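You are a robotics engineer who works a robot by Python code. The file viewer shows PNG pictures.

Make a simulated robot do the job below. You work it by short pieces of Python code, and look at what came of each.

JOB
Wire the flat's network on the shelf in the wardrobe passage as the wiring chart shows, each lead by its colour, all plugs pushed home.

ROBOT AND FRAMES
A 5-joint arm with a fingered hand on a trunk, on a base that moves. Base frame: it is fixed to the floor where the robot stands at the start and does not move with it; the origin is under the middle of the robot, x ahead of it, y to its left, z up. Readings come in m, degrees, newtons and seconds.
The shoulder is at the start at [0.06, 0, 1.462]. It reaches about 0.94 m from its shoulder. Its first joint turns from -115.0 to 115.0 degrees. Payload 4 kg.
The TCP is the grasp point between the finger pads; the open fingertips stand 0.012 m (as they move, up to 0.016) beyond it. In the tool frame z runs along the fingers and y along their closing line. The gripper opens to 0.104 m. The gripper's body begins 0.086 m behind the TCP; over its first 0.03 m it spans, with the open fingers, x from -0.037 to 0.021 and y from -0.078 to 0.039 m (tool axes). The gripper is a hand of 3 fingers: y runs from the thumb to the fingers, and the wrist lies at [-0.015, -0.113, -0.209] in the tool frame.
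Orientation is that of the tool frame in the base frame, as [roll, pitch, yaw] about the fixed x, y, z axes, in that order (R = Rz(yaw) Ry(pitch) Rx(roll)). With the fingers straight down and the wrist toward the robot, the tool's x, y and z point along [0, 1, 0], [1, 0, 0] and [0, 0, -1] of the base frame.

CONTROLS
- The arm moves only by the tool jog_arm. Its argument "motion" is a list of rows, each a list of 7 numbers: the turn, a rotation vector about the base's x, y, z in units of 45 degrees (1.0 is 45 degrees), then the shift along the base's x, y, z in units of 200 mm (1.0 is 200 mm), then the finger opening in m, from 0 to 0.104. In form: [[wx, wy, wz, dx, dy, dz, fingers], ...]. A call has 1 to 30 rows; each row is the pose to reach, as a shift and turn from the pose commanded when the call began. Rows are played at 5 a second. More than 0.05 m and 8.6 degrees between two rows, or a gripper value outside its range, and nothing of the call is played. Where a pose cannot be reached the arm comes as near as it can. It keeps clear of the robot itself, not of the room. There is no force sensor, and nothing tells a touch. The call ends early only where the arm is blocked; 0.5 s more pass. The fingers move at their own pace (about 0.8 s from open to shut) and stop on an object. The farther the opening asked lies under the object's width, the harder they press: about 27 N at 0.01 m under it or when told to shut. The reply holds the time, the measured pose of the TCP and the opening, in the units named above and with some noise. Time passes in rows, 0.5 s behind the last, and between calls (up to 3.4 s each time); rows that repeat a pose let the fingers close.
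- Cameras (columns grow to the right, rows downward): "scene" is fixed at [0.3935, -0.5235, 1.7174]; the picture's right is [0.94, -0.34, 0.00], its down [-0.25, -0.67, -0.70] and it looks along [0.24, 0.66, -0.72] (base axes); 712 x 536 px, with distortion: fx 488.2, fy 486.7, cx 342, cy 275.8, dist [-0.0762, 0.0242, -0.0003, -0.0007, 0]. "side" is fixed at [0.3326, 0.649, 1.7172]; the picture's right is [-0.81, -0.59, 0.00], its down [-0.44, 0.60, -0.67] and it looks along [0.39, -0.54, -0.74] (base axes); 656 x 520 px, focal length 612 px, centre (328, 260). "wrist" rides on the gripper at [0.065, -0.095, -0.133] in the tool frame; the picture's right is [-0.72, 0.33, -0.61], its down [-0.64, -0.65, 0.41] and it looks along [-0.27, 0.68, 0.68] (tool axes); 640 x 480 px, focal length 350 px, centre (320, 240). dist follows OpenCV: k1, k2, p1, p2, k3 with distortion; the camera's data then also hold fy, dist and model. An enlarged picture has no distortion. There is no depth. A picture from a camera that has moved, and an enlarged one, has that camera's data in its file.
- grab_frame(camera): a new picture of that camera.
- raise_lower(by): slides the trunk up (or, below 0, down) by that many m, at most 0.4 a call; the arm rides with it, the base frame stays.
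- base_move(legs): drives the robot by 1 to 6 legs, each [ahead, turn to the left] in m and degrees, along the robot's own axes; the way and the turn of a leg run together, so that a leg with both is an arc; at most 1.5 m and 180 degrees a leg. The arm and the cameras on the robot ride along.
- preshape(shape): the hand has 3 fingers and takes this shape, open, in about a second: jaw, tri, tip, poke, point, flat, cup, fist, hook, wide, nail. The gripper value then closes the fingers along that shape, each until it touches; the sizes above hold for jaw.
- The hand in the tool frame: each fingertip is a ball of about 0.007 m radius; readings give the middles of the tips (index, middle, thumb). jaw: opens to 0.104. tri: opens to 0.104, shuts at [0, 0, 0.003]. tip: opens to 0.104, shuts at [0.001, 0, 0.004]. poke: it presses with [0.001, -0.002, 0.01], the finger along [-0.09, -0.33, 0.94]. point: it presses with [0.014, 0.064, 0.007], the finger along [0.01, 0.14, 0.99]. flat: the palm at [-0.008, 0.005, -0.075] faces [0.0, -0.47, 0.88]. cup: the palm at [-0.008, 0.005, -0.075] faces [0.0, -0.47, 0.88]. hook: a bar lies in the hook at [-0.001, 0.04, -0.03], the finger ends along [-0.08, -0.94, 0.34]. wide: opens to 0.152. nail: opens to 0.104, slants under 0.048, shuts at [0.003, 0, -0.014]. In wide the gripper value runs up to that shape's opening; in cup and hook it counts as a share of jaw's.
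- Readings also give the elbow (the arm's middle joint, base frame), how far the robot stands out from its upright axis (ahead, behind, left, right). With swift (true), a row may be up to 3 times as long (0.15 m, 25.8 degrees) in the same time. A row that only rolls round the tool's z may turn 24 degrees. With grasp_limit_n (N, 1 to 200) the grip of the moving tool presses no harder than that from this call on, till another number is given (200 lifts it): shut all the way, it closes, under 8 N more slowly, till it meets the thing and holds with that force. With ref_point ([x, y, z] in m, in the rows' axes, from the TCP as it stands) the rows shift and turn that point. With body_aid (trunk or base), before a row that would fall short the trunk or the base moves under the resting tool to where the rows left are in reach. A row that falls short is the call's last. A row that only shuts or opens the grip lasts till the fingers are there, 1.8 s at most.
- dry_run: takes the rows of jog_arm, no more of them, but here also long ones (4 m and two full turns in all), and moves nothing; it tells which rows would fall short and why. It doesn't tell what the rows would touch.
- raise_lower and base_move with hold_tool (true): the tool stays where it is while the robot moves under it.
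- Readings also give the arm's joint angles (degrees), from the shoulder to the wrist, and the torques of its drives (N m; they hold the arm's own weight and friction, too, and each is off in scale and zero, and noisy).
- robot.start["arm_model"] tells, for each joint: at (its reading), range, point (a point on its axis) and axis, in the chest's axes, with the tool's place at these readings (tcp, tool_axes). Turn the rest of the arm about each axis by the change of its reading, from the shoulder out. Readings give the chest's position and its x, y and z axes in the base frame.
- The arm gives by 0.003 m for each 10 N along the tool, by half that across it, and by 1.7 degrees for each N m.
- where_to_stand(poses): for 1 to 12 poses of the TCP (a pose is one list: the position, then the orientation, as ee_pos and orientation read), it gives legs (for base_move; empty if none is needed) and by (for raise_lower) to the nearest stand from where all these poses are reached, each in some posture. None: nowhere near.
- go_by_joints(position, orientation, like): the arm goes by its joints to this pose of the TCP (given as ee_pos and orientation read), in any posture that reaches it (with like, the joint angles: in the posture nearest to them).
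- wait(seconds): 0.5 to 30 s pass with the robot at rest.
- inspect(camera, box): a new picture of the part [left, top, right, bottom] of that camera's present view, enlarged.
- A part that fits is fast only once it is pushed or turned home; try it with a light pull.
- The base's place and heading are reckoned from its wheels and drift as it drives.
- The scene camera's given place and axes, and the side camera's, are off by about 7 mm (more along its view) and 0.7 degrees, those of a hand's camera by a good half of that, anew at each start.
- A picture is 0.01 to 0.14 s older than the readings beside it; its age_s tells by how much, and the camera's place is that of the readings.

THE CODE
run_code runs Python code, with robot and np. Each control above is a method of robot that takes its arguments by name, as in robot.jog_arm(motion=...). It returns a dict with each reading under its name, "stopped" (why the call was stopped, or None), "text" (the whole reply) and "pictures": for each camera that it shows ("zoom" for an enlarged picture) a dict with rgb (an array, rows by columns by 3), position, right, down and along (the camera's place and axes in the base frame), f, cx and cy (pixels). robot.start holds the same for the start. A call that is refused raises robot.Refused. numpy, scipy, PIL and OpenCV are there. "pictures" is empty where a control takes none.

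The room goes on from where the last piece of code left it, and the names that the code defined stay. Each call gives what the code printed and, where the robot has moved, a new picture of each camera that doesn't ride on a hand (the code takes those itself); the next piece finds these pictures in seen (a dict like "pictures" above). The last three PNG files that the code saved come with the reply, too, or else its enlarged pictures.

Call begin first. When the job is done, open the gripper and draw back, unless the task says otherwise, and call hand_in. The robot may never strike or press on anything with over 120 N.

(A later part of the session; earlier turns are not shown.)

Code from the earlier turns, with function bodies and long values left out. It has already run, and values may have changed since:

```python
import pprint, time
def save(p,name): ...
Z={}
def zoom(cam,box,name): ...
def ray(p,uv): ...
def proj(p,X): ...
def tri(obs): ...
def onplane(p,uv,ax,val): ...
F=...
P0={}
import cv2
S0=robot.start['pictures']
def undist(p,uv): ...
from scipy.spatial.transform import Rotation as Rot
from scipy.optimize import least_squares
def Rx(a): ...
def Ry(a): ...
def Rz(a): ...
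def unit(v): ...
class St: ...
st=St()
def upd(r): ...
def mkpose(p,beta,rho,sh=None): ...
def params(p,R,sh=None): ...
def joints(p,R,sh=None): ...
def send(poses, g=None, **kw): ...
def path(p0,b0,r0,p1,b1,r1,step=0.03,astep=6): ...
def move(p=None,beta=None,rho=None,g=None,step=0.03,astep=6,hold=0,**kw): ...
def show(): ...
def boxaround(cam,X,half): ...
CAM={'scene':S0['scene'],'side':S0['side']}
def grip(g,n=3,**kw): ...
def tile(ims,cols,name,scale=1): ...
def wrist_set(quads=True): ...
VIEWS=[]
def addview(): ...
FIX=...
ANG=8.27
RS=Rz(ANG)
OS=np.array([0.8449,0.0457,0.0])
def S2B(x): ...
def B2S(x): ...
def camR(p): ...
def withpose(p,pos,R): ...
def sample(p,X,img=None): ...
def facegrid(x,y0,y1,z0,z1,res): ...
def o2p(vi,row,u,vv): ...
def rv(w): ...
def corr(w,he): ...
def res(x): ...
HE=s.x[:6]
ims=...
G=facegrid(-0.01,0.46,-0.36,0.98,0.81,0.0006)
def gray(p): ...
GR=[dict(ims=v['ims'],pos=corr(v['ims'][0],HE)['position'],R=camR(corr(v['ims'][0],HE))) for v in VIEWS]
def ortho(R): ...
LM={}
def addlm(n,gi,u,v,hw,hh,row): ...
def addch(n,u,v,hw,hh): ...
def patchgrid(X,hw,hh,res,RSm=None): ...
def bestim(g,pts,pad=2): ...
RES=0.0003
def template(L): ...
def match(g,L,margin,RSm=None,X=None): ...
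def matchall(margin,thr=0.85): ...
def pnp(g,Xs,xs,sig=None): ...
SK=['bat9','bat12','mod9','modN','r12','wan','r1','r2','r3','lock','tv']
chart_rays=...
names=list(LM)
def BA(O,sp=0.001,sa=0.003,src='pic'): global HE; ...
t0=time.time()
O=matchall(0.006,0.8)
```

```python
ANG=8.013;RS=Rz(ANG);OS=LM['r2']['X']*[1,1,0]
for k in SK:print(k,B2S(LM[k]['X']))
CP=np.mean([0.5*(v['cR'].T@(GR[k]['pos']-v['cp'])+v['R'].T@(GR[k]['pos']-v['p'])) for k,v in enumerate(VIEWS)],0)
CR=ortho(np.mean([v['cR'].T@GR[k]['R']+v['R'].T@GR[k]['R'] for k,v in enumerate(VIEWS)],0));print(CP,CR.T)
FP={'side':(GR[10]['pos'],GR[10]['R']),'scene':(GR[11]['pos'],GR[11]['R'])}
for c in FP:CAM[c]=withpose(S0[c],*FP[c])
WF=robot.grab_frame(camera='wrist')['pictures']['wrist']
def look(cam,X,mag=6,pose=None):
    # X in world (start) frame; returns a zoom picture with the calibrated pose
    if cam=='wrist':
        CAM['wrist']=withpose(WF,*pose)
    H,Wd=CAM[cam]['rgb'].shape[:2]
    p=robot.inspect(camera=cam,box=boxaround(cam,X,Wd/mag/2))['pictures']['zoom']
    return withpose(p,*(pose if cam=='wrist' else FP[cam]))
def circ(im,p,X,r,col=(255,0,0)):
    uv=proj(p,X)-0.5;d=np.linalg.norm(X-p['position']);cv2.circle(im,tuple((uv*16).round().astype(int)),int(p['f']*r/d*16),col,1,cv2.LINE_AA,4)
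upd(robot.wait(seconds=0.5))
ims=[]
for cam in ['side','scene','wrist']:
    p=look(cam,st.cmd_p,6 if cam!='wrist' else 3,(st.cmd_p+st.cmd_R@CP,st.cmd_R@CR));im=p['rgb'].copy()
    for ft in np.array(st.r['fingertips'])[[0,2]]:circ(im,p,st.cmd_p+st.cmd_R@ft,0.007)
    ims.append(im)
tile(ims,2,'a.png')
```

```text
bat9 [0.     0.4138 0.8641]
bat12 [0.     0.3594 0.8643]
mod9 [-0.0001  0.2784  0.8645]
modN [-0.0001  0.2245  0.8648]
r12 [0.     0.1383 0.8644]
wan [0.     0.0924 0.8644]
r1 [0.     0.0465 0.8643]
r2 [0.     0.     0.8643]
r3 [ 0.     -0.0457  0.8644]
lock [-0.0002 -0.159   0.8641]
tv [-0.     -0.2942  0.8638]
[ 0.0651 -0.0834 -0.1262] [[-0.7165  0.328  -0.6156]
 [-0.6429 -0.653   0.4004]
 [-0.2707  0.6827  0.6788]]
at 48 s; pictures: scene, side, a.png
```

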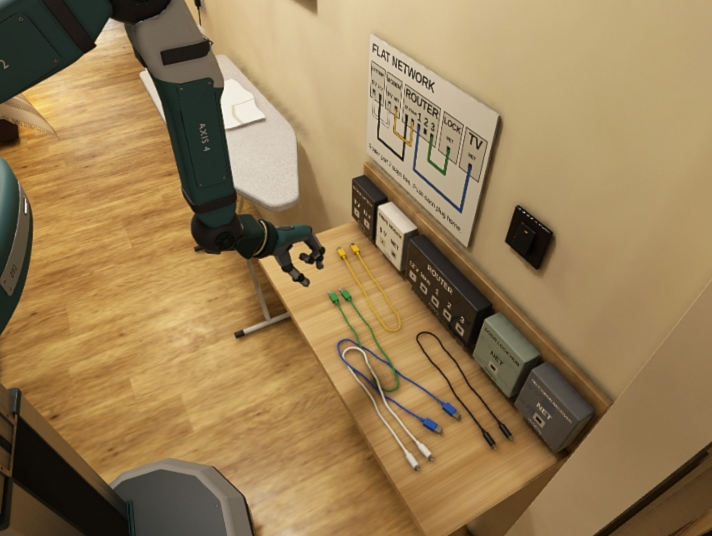

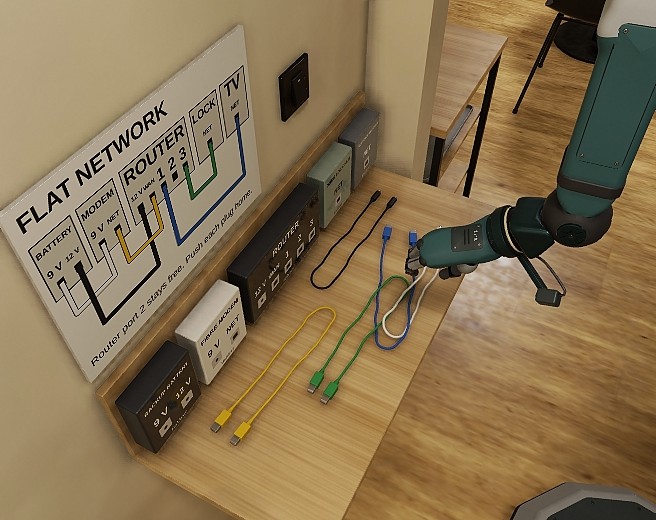

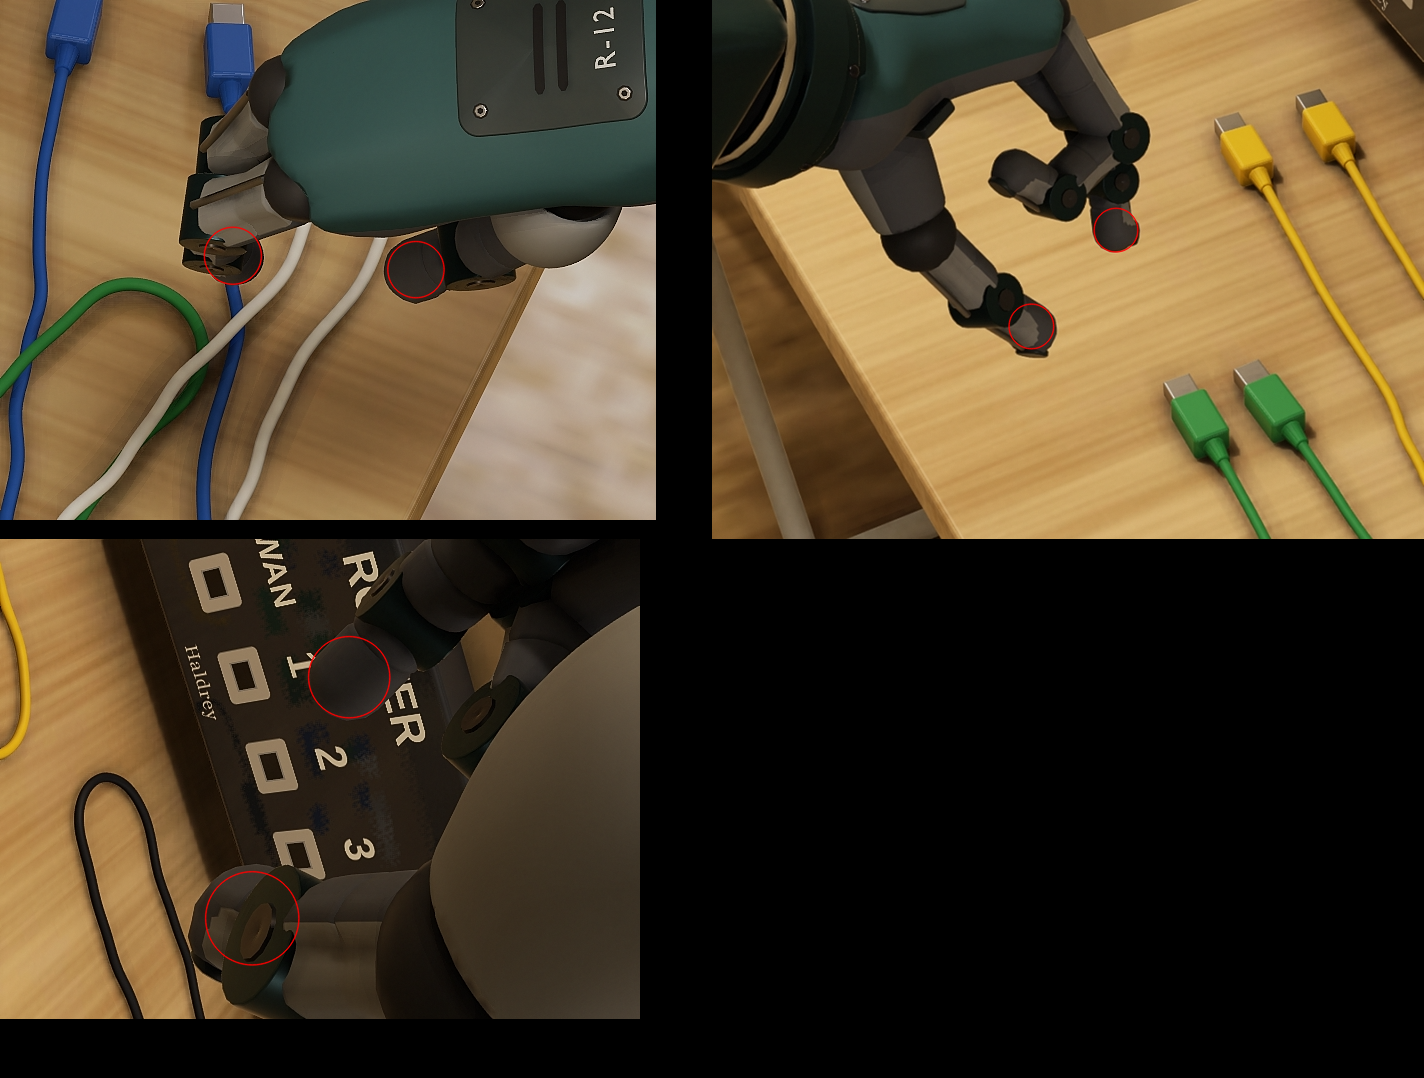

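```python
for L in LM.values():L['X']=B2S(L['X'])
for g in GR:g['pos']=B2S(g['pos']);g['R']=RS.T@g['R']
FP={'side':(GR[10]['pos'],GR[10]['R']),'scene':(GR[11]['pos'],GR[11]['R'])}
for c in FP:CAM[c]=withpose(S0[c],*FP[c])
st.Rso=RS.T.copy();st.tso=-RS.T@OS
RS0,OS0=RS.copy(),OS.copy();RS=np.eye(3);OS=np.zeros(3)
for L in LM.values():L['T']=template(L)
def o2s(p,R=None):
    q=st.Rso@p+st.tso
    return q if R is None else (q,st.Rso@R)
def s2o(p,R=None):
    q=st.Rso.T@(np.array(p,float)-st.tso)
    return q if R is None else (q,st.Rso.T@R)
def cmdS():return o2s(st.cmd_p,st.cmd_R)
def shS():return o2s(st.sh)
def moveS(p=None,beta=None,rho=None,**kw):return move(None if p is None else s2o(p),beta,rho,**kw)
def localize(margin=0.008,quads=True,verbose=True,guess=None):
    ims=wrist_set(quads)
    for w in ims:gray(w)
    p,R=cmdS() if guess is None else guess
    g=dict(ims=ims,pos=p+R@CP,R=R@CR);p0,R0=g['pos'].copy(),g['R'].copy()
    for mg in [margin,0.002]:
        M=[(L['X'],m[0],m[2],n) for n,L in LM.items() for m in [match(g,L,mg)] if m and m[1]>0.85]
        if len(M)<3:
            print('localize failed',len(M));st.tp,st.tR=p,R;st.wpose=(p0,R0);st.wims=ims;return None
        Xs=np.array([m[0] for m in M]);xs=np.array([m[1] for m in M]);wt=np.array([m[2] for m in M])/0.1
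        def f(x):
            d=(Xs-(p0+x[:3]))@(R0@rv(x[3:]));return np.concatenate([((d[:,:2]/d[:,2:]-xs)*wt[:,None]).ravel(),x[:3]/(margin/2),x[3:]/(margin*1.5)])
        s=least_squares(f,np.zeros(6),x_scale=0.001);s=least_squares(f,s.x,loss='cauchy',f_scale=2,x_scale=0.001)
        g['pos']=p0+s.x[:3];g['R']=R0@rv(s.x[3:])
    st.tR=g['R']@CR.T;st.tp=g['pos']-st.tR@CP;st.wpose=(g['pos'],g['R']);st.wims=ims
    if verbose:print('loc n=%d med=%.2fpx'%(len(M),np.median(abs(s.fun[:-6]))*0.1),'tcp',st.tp,'true-cmd mm',((st.tp-p)*1000).round(2),'deg',np.degrees(Rot.from_matrix(st.tR@R.T).as_rotvec()).round(2))
    return g
def wl(X,mag=6):return look('wrist',X,mag,st.wpose)
PL={k:RS0.T@(P0[k]-OS0) for k in P0}
moveS([-0.16,0.30,0.95],50,35);upd(robot.wait(seconds=0.5));localize()
def tablegrid(c,z,hw,hh,res):
    Y,X=np.meshgrid(np.arange(hw,-hw,-res),np.arange(hh,-hh,-res));return np.stack([X+c[0],Y+c[1],np.full_like(X,z)],-1)
c=np.array([-0.065,0.338,0.81])
A=[wl(c,4),look('side',c),look('scene',c)]
tile(A+[st.wims[0]],2,'a.png')
tile([sample(p,tablegrid(c,0.812,0.05,0.04,0.00015)) for p in A],2,'b.png')
```

```text
loc n=10 med=0.01px tcp [-0.1594  0.2992  0.9493] true-cmd mm [ 0.57 -0.81 -0.71] deg [-0.08  0.12 -0.07]
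at 51 s; pictures: scene, side, a.png, b.png
```

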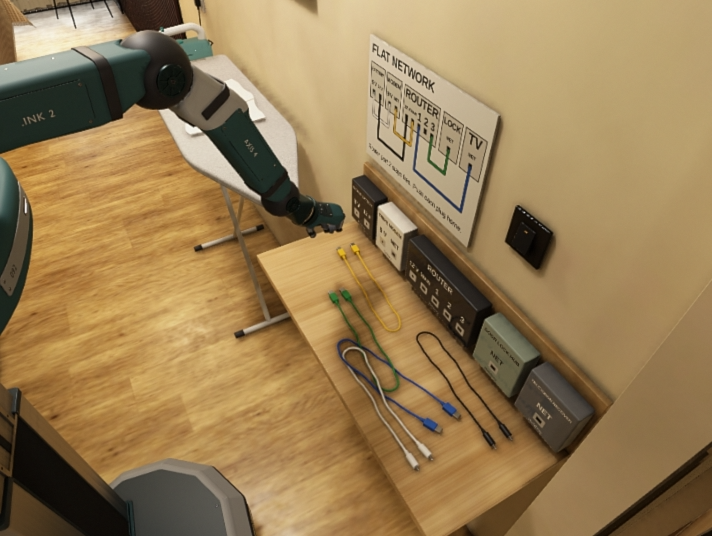

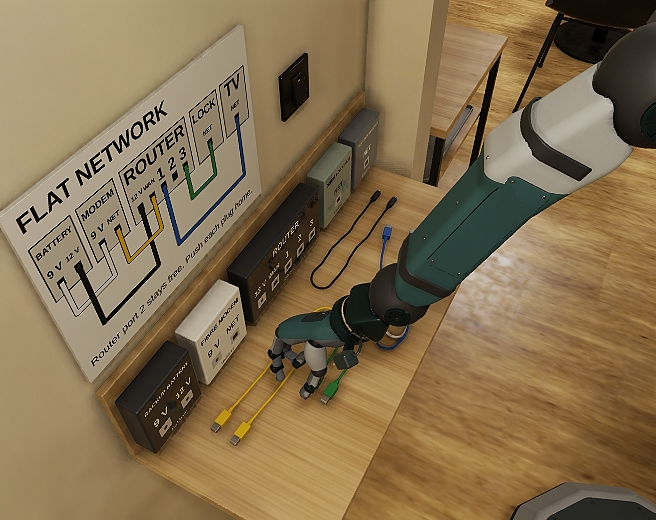

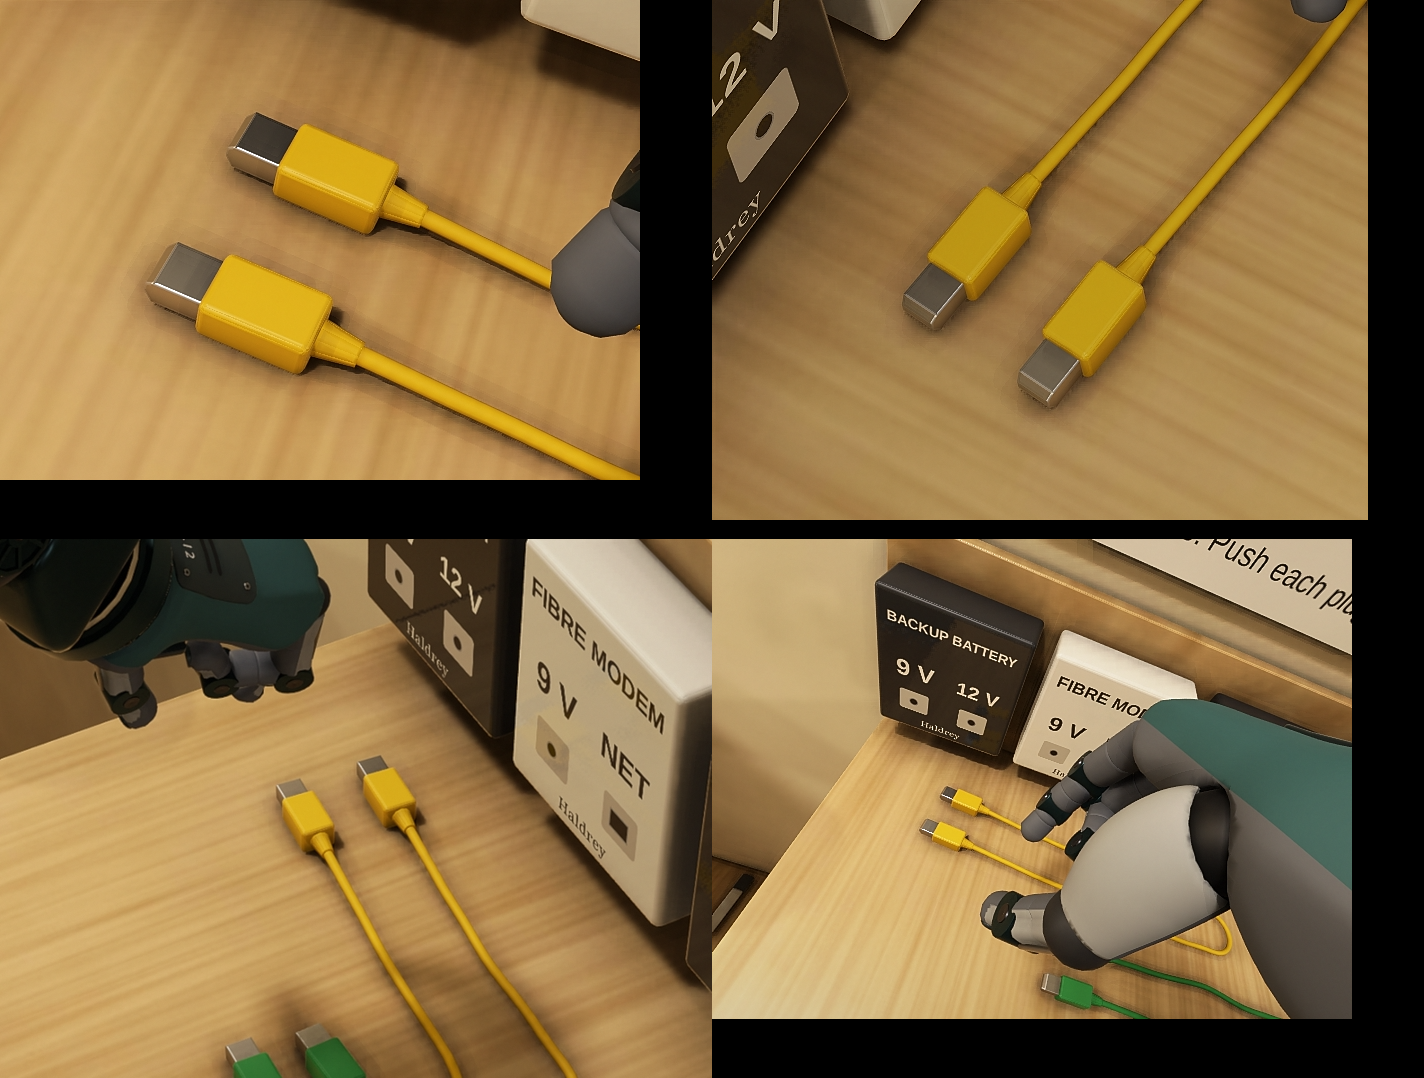

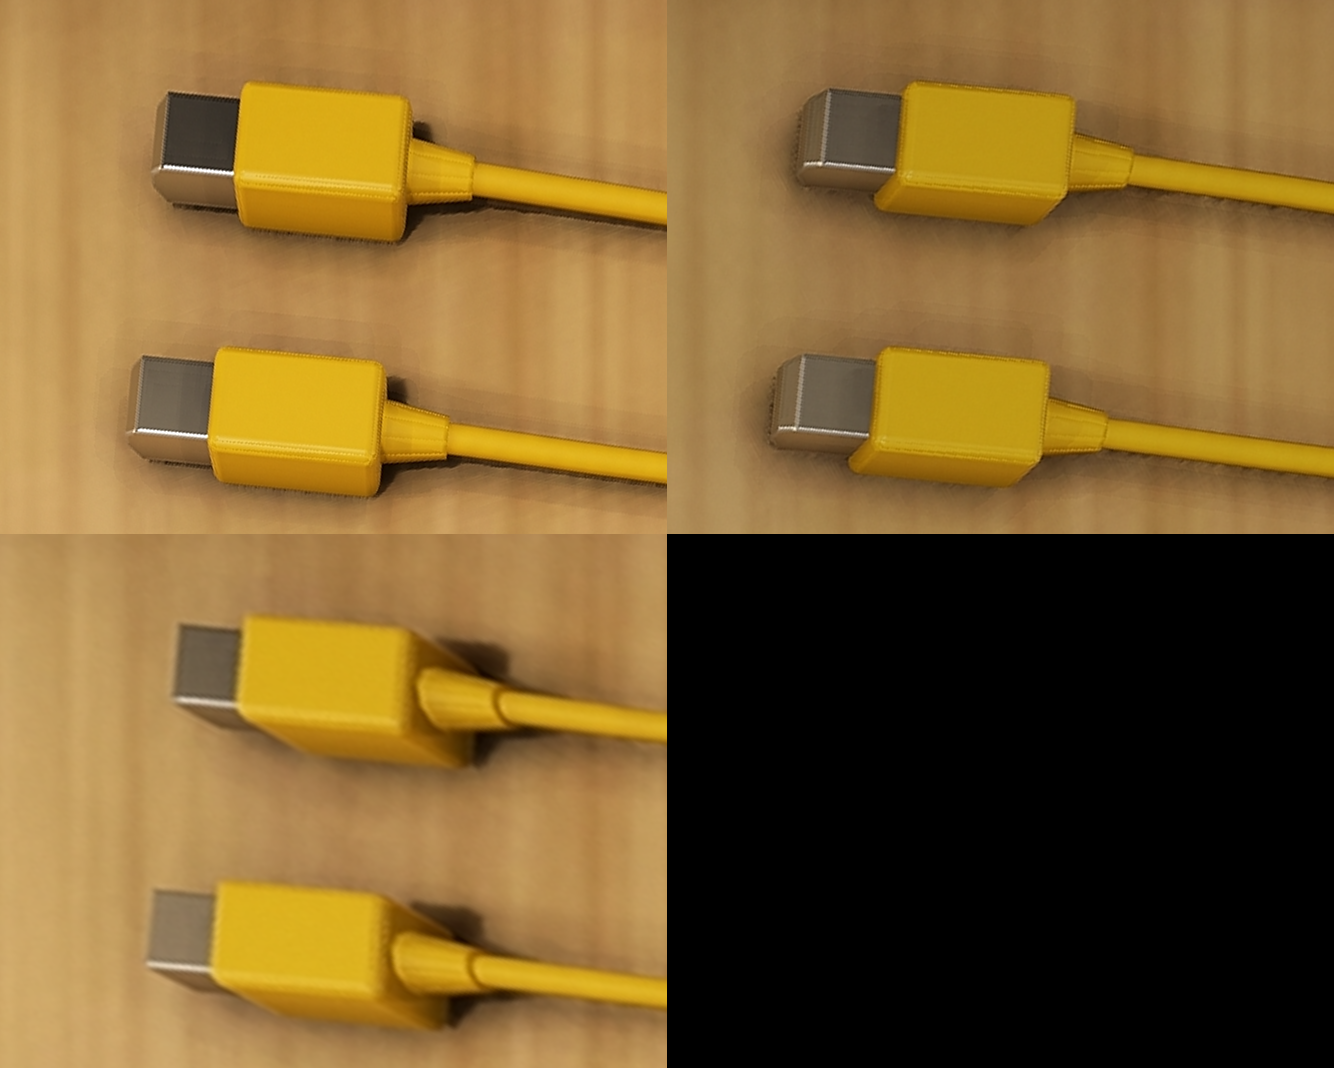

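```python
from scipy.spatial import ConvexHull
from scipy.ndimage import map_coordinates, gaussian_filter1d
_sph=np.array([[np.cos(a)*np.cos(b),np.sin(a)*np.cos(b),np.sin(b)] for a in np.linspace(0,np.pi/2,4) for b in np.linspace(0,np.pi/2,4)])
def ring(x,r,n=24):
    a=np.linspace(0,2*np.pi,n,endpoint=False);return np.stack([np.full(n,x),r*np.cos(a),r*np.sin(a)],-1)
def netparts(d):
    L,Wd,H,r,l,w,h,c,e=d
    body=np.concatenate([np.array([-L/2,0,0])+s*(np.array([L/2-r,Wd/2-r,H/2-r])+r*_sph) for s in np.array([[a,b,cc] for a in(-1,1) for b in(-1,1) for cc in(-1,1)])])
    met=np.array([[x,sy*(w/2-k),sz*(h/2-k)] for x,k in[(0,0),(l-c,0),(l,e)] for sy in(-1,1) for sz in(-1,1)])
    rel=np.concatenate([ring(-L,0.0045),ring(-L-0.010,0.003)])
    return [body,met,rel]
def barparts(d):
    L,Rb,l,rp,c,e=d
    body=np.concatenate([ring(-L,Rb-0.0006),ring(-L+0.0006,Rb),ring(-0.0006,Rb),ring(0,Rb-0.0006)])
    met=np.concatenate([ring(0,rp),ring(l-c,rp),ring(l,rp-e)])
    rel=np.concatenate([ring(-L,0.004),ring(-L-0.010,0.0028)])
    return [body,met,rel]
DIM={'net':np.array([25.5,16,13,1.2,13,12,8,2,1])*1e-3,'bar':np.array([26,6,9,2.7,1.5,1])*1e-3}
KIND={'yellow':'net','green':'net','blue':'net','white':'bar','black':'bar'}
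def parts(col,d=None):
    k=KIND[col];return (netparts if k=='net' else barparts)(DIM[k] if d is None else d)
def score(p,col):
    key='sc_'+col
    if key not in p:
        I=cv2.GaussianBlur(p['rgb'].astype(np.float32),(0,0),0.8);r,g,b=I[...,0],I[...,1],I[...,2]
        if col=='yellow':s=(np.minimum(r,g*1.3)-2.2*b)/120
        elif col=='green':s=(g-np.maximum(r,b))/60
        elif col=='blue':s=(b-r)/100
        elif col=='white':s=b/120
        elif col=='black':s=-r/100
        else:s=I/120
        p[key]=s
    return p[key]
def segdist(o,d,a,b):
    # distance of rays (o,d[n]) to segment ab, and depth
    ts=np.linspace(0,1,8)[:,None];Q=a+(b-a)*ts-o;dep=d@Q.T;ds=np.sqrt(np.maximum((Q*Q).sum(1)[None]-dep**2,0));k=ds.argmin(1);return ds.min(1),dep[np.arange(len(d)),k]
def fingers(tp,tR,ft):
    ft=np.array(ft);i,t=ft[0],ft[2];W=lambda x:tp+tR@x
    return [(W(i),W(i+[0.002,0.007,-0.018]),0.0085),(W(i+[0.002,0.007,-0.018]),W(i+[0.008,0.014,-0.045]),0.011),(W(t),W(t+[0,-0.013,-0.016]),0.0095),(W(t+[0,-0.013,-0.016]),W(t+[0,-0.03,-0.04]),0.0125),(W(t+[0,-0.03,-0.04]),W(t+[0,-0.04,-0.07]),0.02)]
def edgepts(p,col,X,R,d,rng,occ,usemetal=True,xmax=None):
    Ps=parts(col,d);uvs=[proj(p,P@R.T+X) for P in Ps];hs=[ConvexHull(u) for u in uvs];out=[];H,Wd=p['rgb'].shape[:2]
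    dist=np.linalg.norm(X-p['position']);pxmm=p['f']/dist*0.001
    front=(p['position']-X)@R[:,0]>0
    for k in ([0,1] if usemetal else [0]):
        vs=hs[k].vertices;U=uvs[k];S=[]
        for a,b in zip(vs,np.roll(vs,-1)):
            ln=np.linalg.norm(U[b]-U[a]);n=int(ln/(0.7*pxmm)+0.5)
            if n<1:continue
            t=(U[b]-U[a])/ln
            for s in (np.arange(n)+0.5)/n:S.append((a,b,s,t[1],-t[0]))
        if not S:continue
        S=np.array(S);a=S[:,0].astype(int);b=S[:,1].astype(int);s=S[:,2:3];N=S[:,3:5];uv=U[a]*(1-s)+U[b]*s
        P3=(Ps[k][a]*(1-s)+Ps[k][b]*s)@R.T+X
        ok=(uv[:,0]>5)&(uv[:,1]>5)&(uv[:,0]<Wd-5)&(uv[:,1]<H-5)
        if xmax is not None:ok&=P3[:,0]<xmax
        for j in range(3):
            if j==k or (k==0 and j==1 and not front):continue
            ok&=(uv@hs[j].equations[:,:2].T+hs[j].equations[:,2]).max(1)>0.5*pxmm
        dd=P3-p['position'];dl=np.linalg.norm(dd,axis=1);dd/=dl[:,None]
        for A_,B_,r_ in occ:
            ds,dep=segdist(p['position'],dd,A_,B_);ok&=~((ds<r_)&(dep<dl+0.004))
        rp=max(rng*1000*pxmm,2.0);ts=np.arange(-rp-2,rp+2.01,0.5);Q=uv[:,None]+N[:,None]*ts[None,:,None]-0.5
        if k==0:
            V=map_coordinates(score(p,col),[Q[...,1],Q[...,0]],order=1,mode='nearest');Gd=-np.gradient(V,axis=1)*2
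        else:
            I=score(p,'rgb');Gd=np.sqrt(sum(np.gradient(map_coordinates(I[...,c],[Q[...,1],Q[...,0]],order=1,mode='nearest'),axis=1)**2 for c in range(3)))*2
        Gd=gaussian_filter1d(Gd,1.5,axis=1);j=(Gd*np.exp(-0.5*(ts/rp)**2))[:,2:-2].argmax(1)+2;ii=np.arange(len(j))
        g0,g1,g2=Gd[ii,j-1],Gd[ii,j],Gd[ii,j+1];ok&=(g1>0.035)&(g1>=g0*0.97)&(g1>=g2*0.97)
        off=ts[j]+np.clip(0.25*(g0-g2)/(g0-2*g1+g2-1e-9),-0.5,0.5)
        out.append((k,a[ok],b[ok],s[ok],N[ok],(uv+N*off[:,None])[ok],pxmm))
    return out
def fitplug(pics,col,X,R,rngs=(0.003,0.002,0.001,0.0007,0.0005),dims=False,occ=(),flat=False,usemetal=True,xmax=None,rot=0.1,verbose=True):
    d=DIM[KIND[col]].copy();X=np.array(X,float);R=np.array(R)
    for it,rng in enumerate(rngs):
        E=[(p,e) for p in pics for e in edgepts(p,col,X,R,d,rng,occ,usemetal,xmax)]
        fd=dims and it>=2
        def f(x):
            Ps=parts(col,d+x[6:]) if fd else PS;Rn=R@rv(x[3:6]);r=[]
            for p,(k,a,b,s,N,uv,pxmm) in E:
                r.append(((proj(p,(Ps[k][a]*(1-s)+Ps[k][b]*s)@Rn.T+X+x[:3])-uv)*N).sum(1)/max(pxmm*0.1,0.5))
            pr=[x[:3]/0.003,x[3:6]/(np.array([1e-4,1e-4,rot]) if flat else np.array([rot if KIND[col]=='net' else 1e-4,rot,rot]))]
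            if fd:pr.append(x[6:]/0.0005)
            return np.concatenate(r+pr)
        PS=parts(col,d)
        s=least_squares(f,np.zeros(6+(len(d) if fd else 0)),loss='cauchy',f_scale=max(1.5,rng*2500),x_scale=np.r_[[0.001]*3,[0.05]*3,[0.001]*(len(d) if fd else 0)])
        X=X+s.x[:3];R=R@rv(s.x[3:6])
        if fd:d=d+s.x[6:]
    if verbose:print(col,'X',X,'rpy',Rot.from_matrix(R).as_euler('xyz',degrees=True).round(1),'n',[len(e[1]) for p,e in E],'med',np.median(abs(s.fun)).round(2),*(['dims',(d*1000).round(2)] if dims else []))
    return X,R,d
def overlay(p,col,X,R,d=None,crop=0.035,size=440,extra=None):
    c=proj(p,X-R[:,0]*0.008);h=crop*p['f']/np.linalg.norm(X-p['position']);sc=size/(2*h)
    M=np.array([[sc,0,size/2-sc*c[0]],[0,sc,size/2-sc*c[1]]]);M2=M.copy();M2[:,2]+=0.5*sc-0.5
    im=cv2.warpAffine(p['rgb'],M2,(size,size),flags=cv2.INTER_CUBIC)
    T=lambda uv:((uv*sc+M[:,2]-0.5)*16).round().astype(np.int32)
    for P in parts(col,d)[:2]:
        u=proj(p,P@R.T+X);cv2.polylines(im,[T(u[ConvexHull(u).vertices])],True,(255,0,80),1,cv2.LINE_AA,4)
    for Q in (extra or []):cv2.polylines(im,[T(proj(p,Q))],True,(0,255,255),1,cv2.LINE_AA,4)
    return im
ims=[];PLUG={}
for n,(u,v) in {'y1':(238,135),'y2':(212,402)}.items():
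    X=np.array([c[0]+0.04-v*0.00015,c[1]+0.05-u*0.00015,0.806])
    X,R,d=fitplug(A,'yellow',X,Rz(85),dims=True,rngs=(0.002,0.001,0.001,0.0007,0.0005,0.0005));PLUG[n]=(X,R);ims+=[overlay(p,'yellow',X,R,d) for p in A]
tile(ims,3,'a.png')
```

```text
yellow X [-0.0442  0.3525  0.806 ] rpy [-0.1  0.5 84.2] n [109, 52, 89, 33, 101, 36] med 0.21 dims [25.59 15.76 12.78  1.8  12.96 12.24  7.04  1.81  1.18]
yellow X [-0.0841  0.3564  0.806 ] rpy [-0.3  0.6 84.1] n [110, 55, 89, 42, 103, 36] med 0.25 dims [25.64 15.81 12.88  1.86 12.91 12.28  6.76  1.82  1.11]
at 51 s; pictures: a.png
```

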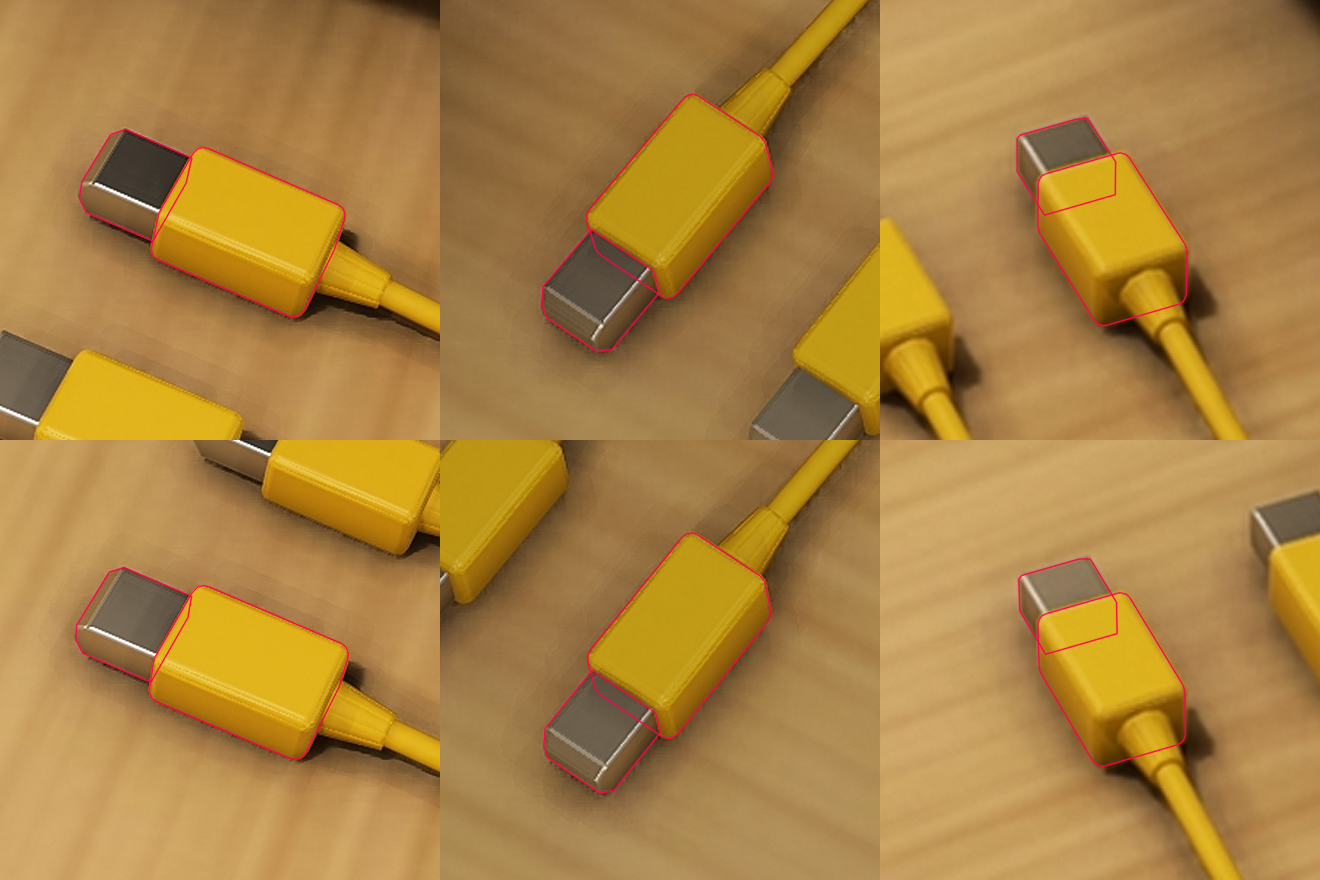

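```python
DIM['net']=np.array([25.7,15.8,12.85,1.8,12.9,12.1,7.7,1.8,1.1])*1e-3
SOCK={};ims=[]
for k in SK:
    X=LM[k]['X'].copy();X[0]=0;acc=[];ce=[]
    Gd=patchgrid(X,0.016,0.016,0.0001)
    for gi,g in enumerate(GR):
        m=match(g,LM[k],0.002)
        if m and m[1]>0.9:
            q=bestim(g,Gd[[0,0,-1,-1],[0,-1,0,-1]])
            if q is None:continue
            I=sample(q,Gd,gray(q));acc.append((I-I.mean())/I.std())
    I=np.mean(acc,0).astype(np.float32)
    # centre of symmetry
    C=cv2.matchTemplate(I,I[::-1,::-1][20:-20,20:-20].copy(),cv2.TM_CCOEFF_NORMED);_,mx,_,(j,i)=cv2.minMaxLoc(C)
    SOCK[k]=X+[0,-(j-20)/2*1e-4,-(i-20)/2*1e-4]
    lo=I[160,160];hi=I[160,60];th=(lo+hi)/2
    print(k,SOCK[k],len(acc),round(mx,3),'hole w,h',(I[160,70:250]<th).sum()/10,(I[80:240,160]<th).sum()/10)
    ims.append(np.repeat(np.clip(128+I*50,0,255).astype(np.uint8)[...,None],3,2))
tile(ims,4,'a.png')
save(wl(SOCK['bat12']),'b.png')
```

```text
bat9 [0.     0.4136 0.8646] 6 0.981 hole w,h 6.8 6.8
bat12 [0.     0.3596 0.8645] 6 0.983 hole w,h 6.9 6.6
mod9 [0.     0.2786 0.8643] 7 0.98 hole w,h 6.8 6.7
modN [0.     0.2245 0.8641] 8 0.991 hole w,h 13.2 9.2
r12 [0.     0.1384 0.8643] 7 0.981 hole w,h 6.7 6.7
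wan [0.     0.0924 0.8642] 7 0.972 hole w,h 13.3 9.2
r1 [0.     0.0463 0.8642] 7 0.971 hole w,h 13.2 9.2
r2 [0.     0.0003 0.8641] 7 0.971 hole w,h 13.1 9.3
r3 [ 0.     -0.0457  0.8641] 7 0.955 hole w,h 13.3 9.3
lock [ 0.     -0.1589  0.8637] 7 0.975 hole w,h 13.2 9.3
tv [ 0.     -0.2939  0.8637] 6 0.962 hole w,h 13.2 9.3
at 51 s; pictures: a.png, b.png
```

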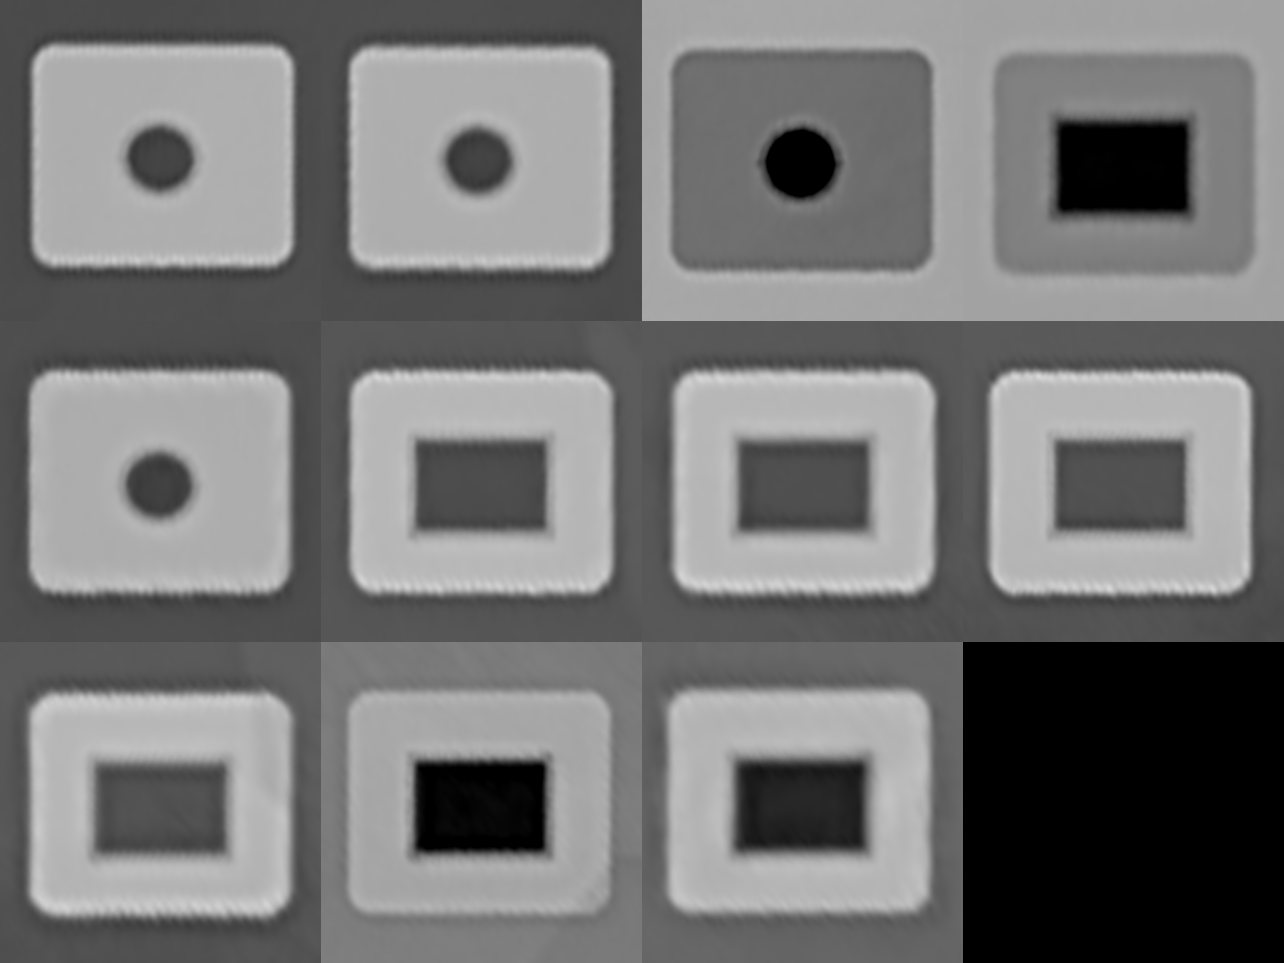

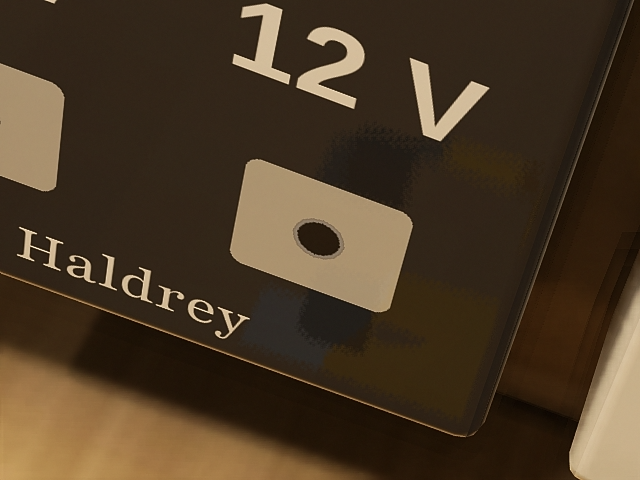

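```python
moveS([-0.24,0.1,1.0],50,35);moveS([-0.2,-0.2,0.97],55,50);upd(robot.wait(seconds=0.5));localize()
ims=[]
def tri2(k):
    return tri([(withpose(Z[F[k][j][0]],*FP[c]),F[k][j][1]) for j,c in enumerate(['side','scene'])])[0]
for n,col,yaw in [('blk1','black',-93),('blk2','black',-93),('wh1','white',-83),('wh2','white',-89),('blu1','blue',-70),('blu2','blue',-60)]:
    Xc=tri2(n);R=Rz(yaw);X=Xc+R[:,0]*0.013;X[2]=0.806
    A=[wl(Xc,6),look('side',Xc),look('scene',Xc)]
    X,R,d=fitplug(A,col,X,R,dims=(n in['blk1','blk2','wh1','wh2']),rngs=(0.003,0.002,0.001,0.001,0.0007,0.0005,0.0005));PLUG[n]=(X,R);ims+=[overlay(p,col,X,R,d,size=330) for p in A]
tile(ims[:9],3,'a.png');tile(ims[9:],3,'b.png');save(st.wims[0],'c.png')
```

```text
loc n=9 med=0.01px tcp [-0.1994 -0.2013  0.9691] true-cmd mm [ 0.58 -1.28 -0.9 ] deg [-0.01  0.13 -0.04]
black X [-0.0402 -0.2773  0.8055] rpy [ -0.   -0.6 -93.5] n [67, 23, 91, 7, 99, 30] med 0.23 dims [26.19  6.39  7.88  2.73  0.98  0.42]
black X [-0.0801 -0.275   0.8055] rpy [ -0.   -0.6 -93.5] n [95, 18, 91, 9, 95, 24] med 0.25 dims [26.18  6.4   8.28  2.72  1.01  1.79]
white X [-0.2021 -0.2335  0.8053] rpy [  0.1   0.3 -81.5] n [14, 20, 80, 13, 99, 17] med 0.29 dims [26.36  6.36  8.56  2.74  1.37  0.85]
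white X [-0.2362 -0.2386  0.8057] rpy [ -0.   -0.1 -88.9] n [2, 3, 89, 11, 100, 19] med 0.25 dims [26.5   6.32  9.21  2.7   2.42  1.24]
blue X [-0.1057 -0.1834  0.8053] rpy [ -0.3   1.  -75.9] n [118, 56, 91, 23, 0, 38] med 0.39
blue X [-0.1579 -0.1918  0.8054] rpy [ -0.8   0.8 -65. ] n [120, 43, 104, 24, 58, 43] med 0.38
at 56 s; pictures: scene, side, a.png, b.png, c.png
```

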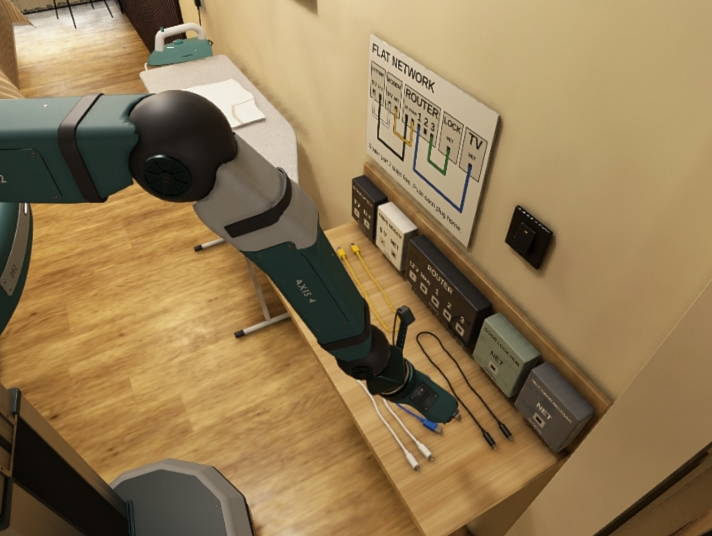

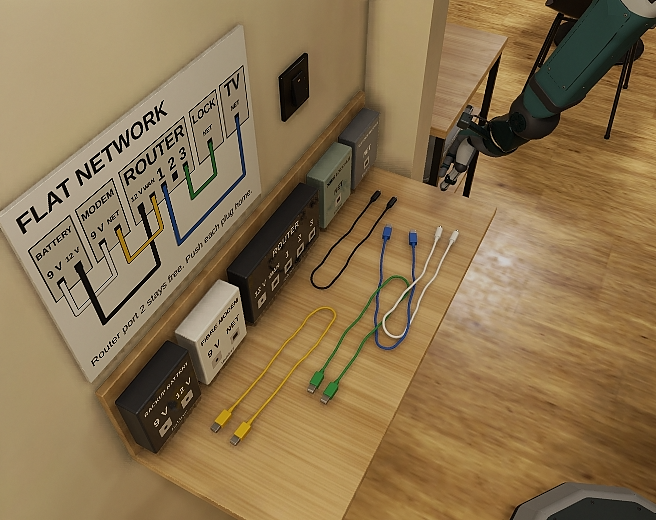

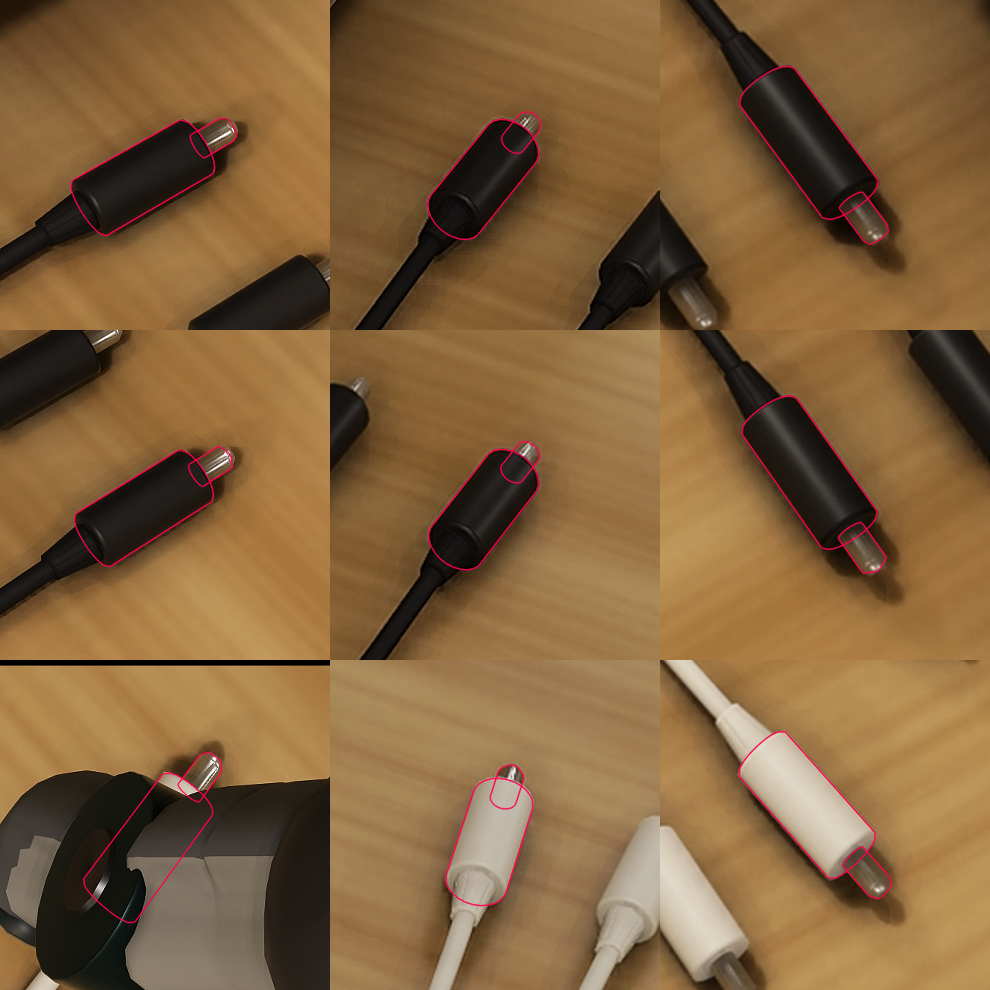

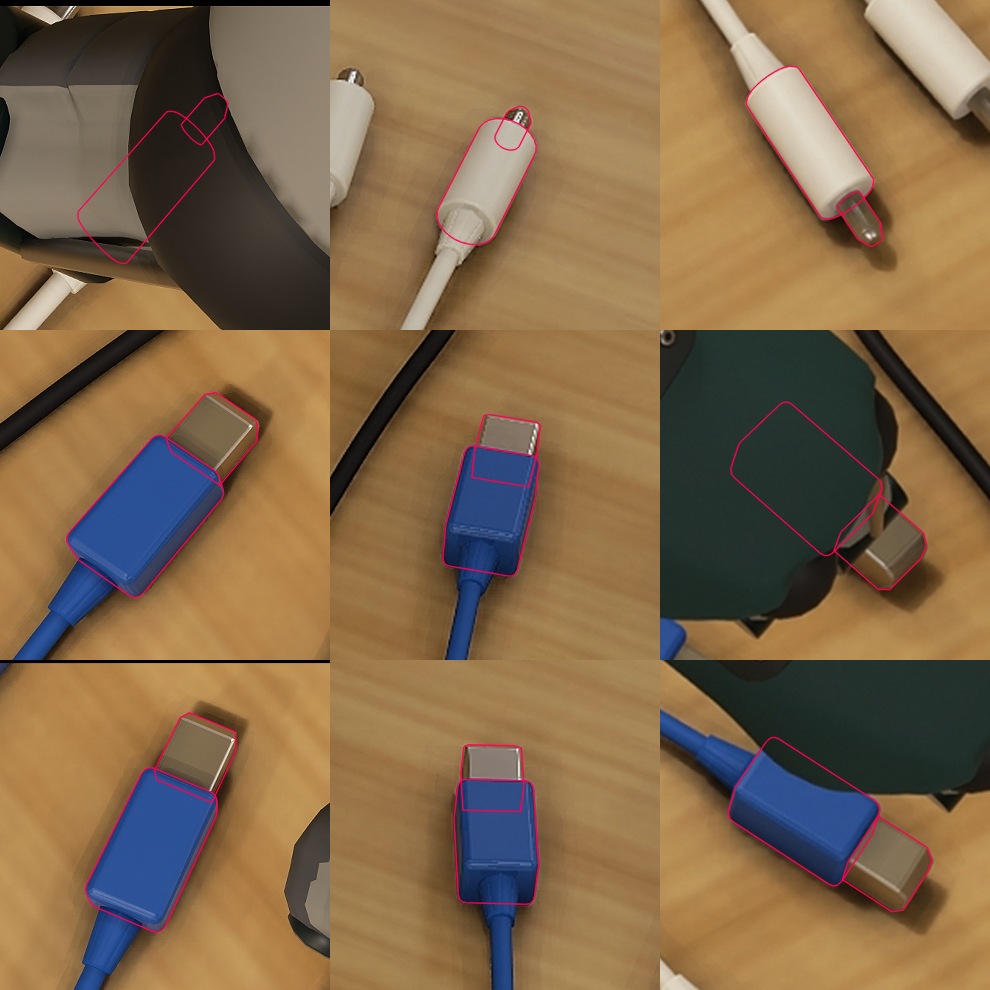

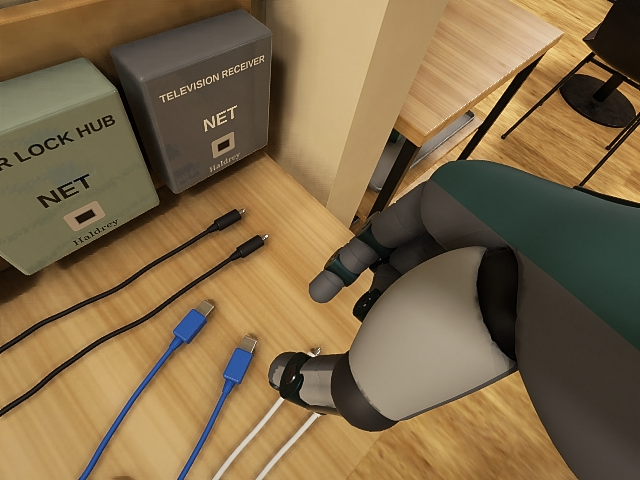

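```python
DIM['bar']=np.array([26.2,6.37,8.8,2.72,1.6,1.0])*1e-3
ZT=0.7993
moveS([-0.3,-0.1,1.1],50,20);moveS([-0.36,0.12,1.12],40,0)
c_=CAM['scene']
for n,uv,z in [('foot',(235,335),0.012),('foot2',(195,248),0.012),('foot2b',(263,227),0.012),('shelfFL',(257,254),ZT),('shelf front',(420,530),ZT),('bed',(55,130),0.45),('bed',(55,130),0.0),('base',(252,520),0.22)]:
    print(n,onplane(c_,undist(c_,uv),2,z))
for n,uv,z in [('shelfFR',(496,208),ZT),('stub',(414,180),ZT),('stub back',(420,183),ZT),('table corner',(508,38),0.75),('table corner2',(446,137),0.75),('chair leg',(516,113),0),('chair leg2',(607,138),0)]:
    print(n,onplane(CAM['side'],uv,2,z))
ims=[]
moveS([-0.5,0.42,1.15],25,35);ims.append(robot.grab_frame(camera='wrist')['pictures']['wrist'])
moveS([-0.75,0.55,1.2],20,35);ims.append(robot.grab_frame(camera='wrist')['pictures']['wrist'])
moveS([-0.5,0.42,1.15],25,35);moveS([-0.36,0.12,1.15],25,35);moveS([-0.42,-0.2,1.15],25,35);ims.append(robot.grab_frame(camera='wrist')['pictures']['wrist'])
moveS([-0.65,-0.38,1.2],20,35);ims.append(robot.grab_frame(camera='wrist')['pictures']['wrist'])
ROOM=[withpose(w,*o2s(corr(w,HE)['position'],camR(corr(w,HE)))) for w in ims]
moveS([-0.42,-0.2,1.15],25,35);moveS([-0.36,0.05,1.12],40,0)
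tile(ims,2,'a.png')
```

```text
foot [-0.3467  0.8498  0.012 ]
foot2 [-0.3416  1.4807  0.012 ]
foot2b [0.03   1.4666 0.012 ]
shelfFL [-0.2851  0.4586  0.7993]
shelf front [-0.2921 -0.336   0.7993]
bed [-0.7925  2.2376  0.45  ]
bed [-0.8862  3.2124  0.    ]
base [-0.5563  0.0218  0.22  ]
shelfFR [-0.2862 -0.3577  0.7993]
stub [-0.0917 -0.3606  0.7993]
stub back [-0.1078 -0.3574  0.7993]
table corner [-0.076  -1.1818  0.75  ]
table corner2 [-0.0828 -0.6115  0.75  ]
chair leg [-0.055  -1.9356  0.    ]
chair leg2 [-0.4797 -1.9374  0.    ]
STOP t: 62.7
ee_pos: [0.3057, 0.3529, 1.1473]
orientation: [157.2, -27.1, 126.2]
width: 0.0291
shape: tip
fingertips: [[0.0001, 0.0225, 0.0045], [-0.009, -0.0042, -0.047], [-0.0003, -0.0229, 0.0031]]
joint angles: [-50.9, 55.7, 0.0, 142.1, 0.0, -81.1, 30.6]
joint torques: [-0.33, -11.05, 0.02, 0.54, -0.06, -1.14, 0.11]
elbow: [0.2495, 0.2339, 1.625]
out of reach, approached as far as the arm can: row 11 (row 11: the arm would meet the robot's body; short by 0.011 m and 2.0 degrees)
joints allow a turn about the tool's z of: [0.0, 0.0]
trunk travel left (down, up): [-0.975, 0.015]
robot x, y, heading: [0.0011, -0.0018, 0.1]
stands out: [0.351, 0.286, 0.375, 0.326]
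chest position: [-0.0014, 0.0014, 1.462]
chest axes: [[1.0, 0.0, 0.0001], [0.0, 1.0, -0.0004], [-0.0001, 0.0004, 1.0]]
STOP t: 63.0
ee_pos: [0.3054, 0.3531, 1.1473]
orientation: [157.2, -27.1, 126.2]
width: 0.0291
shape: tip
fingertips: [[0.0001, 0.0225, 0.0045], [-0.009, -0.0042, -0.047], [-0.0003, -0.0229, 0.0031]]
joint angles: [-51.0, 55.7, 0.0, 142.1, 0.0, -81.2, 30.6]
joint torques: [0.01, -10.84, -0.05, 0.58, -0.04, -1.03, 0.05]
elbow: [0.2495, 0.2339, 1.625]
out of reach, approached as far as the arm can: row 1 (row 1: the arm would meet the robot's body; short by 0.027 m and 3.0 degrees)
joints allow a turn about the tool's z of: [0.0, 0.0]
trunk travel left (down, up): [-0.975, 0.015]
robot x, y, heading: [0.0011, -0.0018, 0.1]
stands out: [0.35, 0.286, 0.375, 0.326]
chest position: [-0.0014, 0.0013, 1.462]
chest axes: [[1.0, 0.0, 0.0001], [0.0, 1.0, -0.0004], [-0.0001, 0.0004, 1.0]]
STOP t: 63.5
ee_pos: [0.3059, 0.3537, 1.1469]
orientation: [157.3, -27.3, 126.2]
width: 0.0291
shape: tip
fingertips: [[0.0001, 0.0225, 0.0045], [-0.009, -0.0042, -0.047], [-0.0003, -0.0229, 0.0031]]
joint angles: [-51.1, 55.8, 0.0, 142.1, 0.0, -81.2, 30.7]
joint torques: [-0.01, -11.1, -0.09, 0.93, -0.04, -1.11, 0.06]
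elbow: [0.2495, 0.2329, 1.6216]
out of reach, approached as far as the arm can: row 1 (row 1: the arm would meet the robot's body; short by 0.02 m and 2.0 degrees)
joints allow a turn about the tool's z of: [0.0, 0.0]
trunk travel left (down, up): [-0.975, 0.015]
robot x, y, heading: [0.0011, -0.0018, 0.1]
stands out: [0.349, 0.286, 0.376, 0.326]
chest position: [-0.0013, 0.0012, 1.462]
chest axes: [[1.0, 0.0, 0.0001], [0.0, 1.0, -0.0003], [-0.0001, 0.0003, 1.0]]
at 76 s; pictures: scene, side, a.png
```

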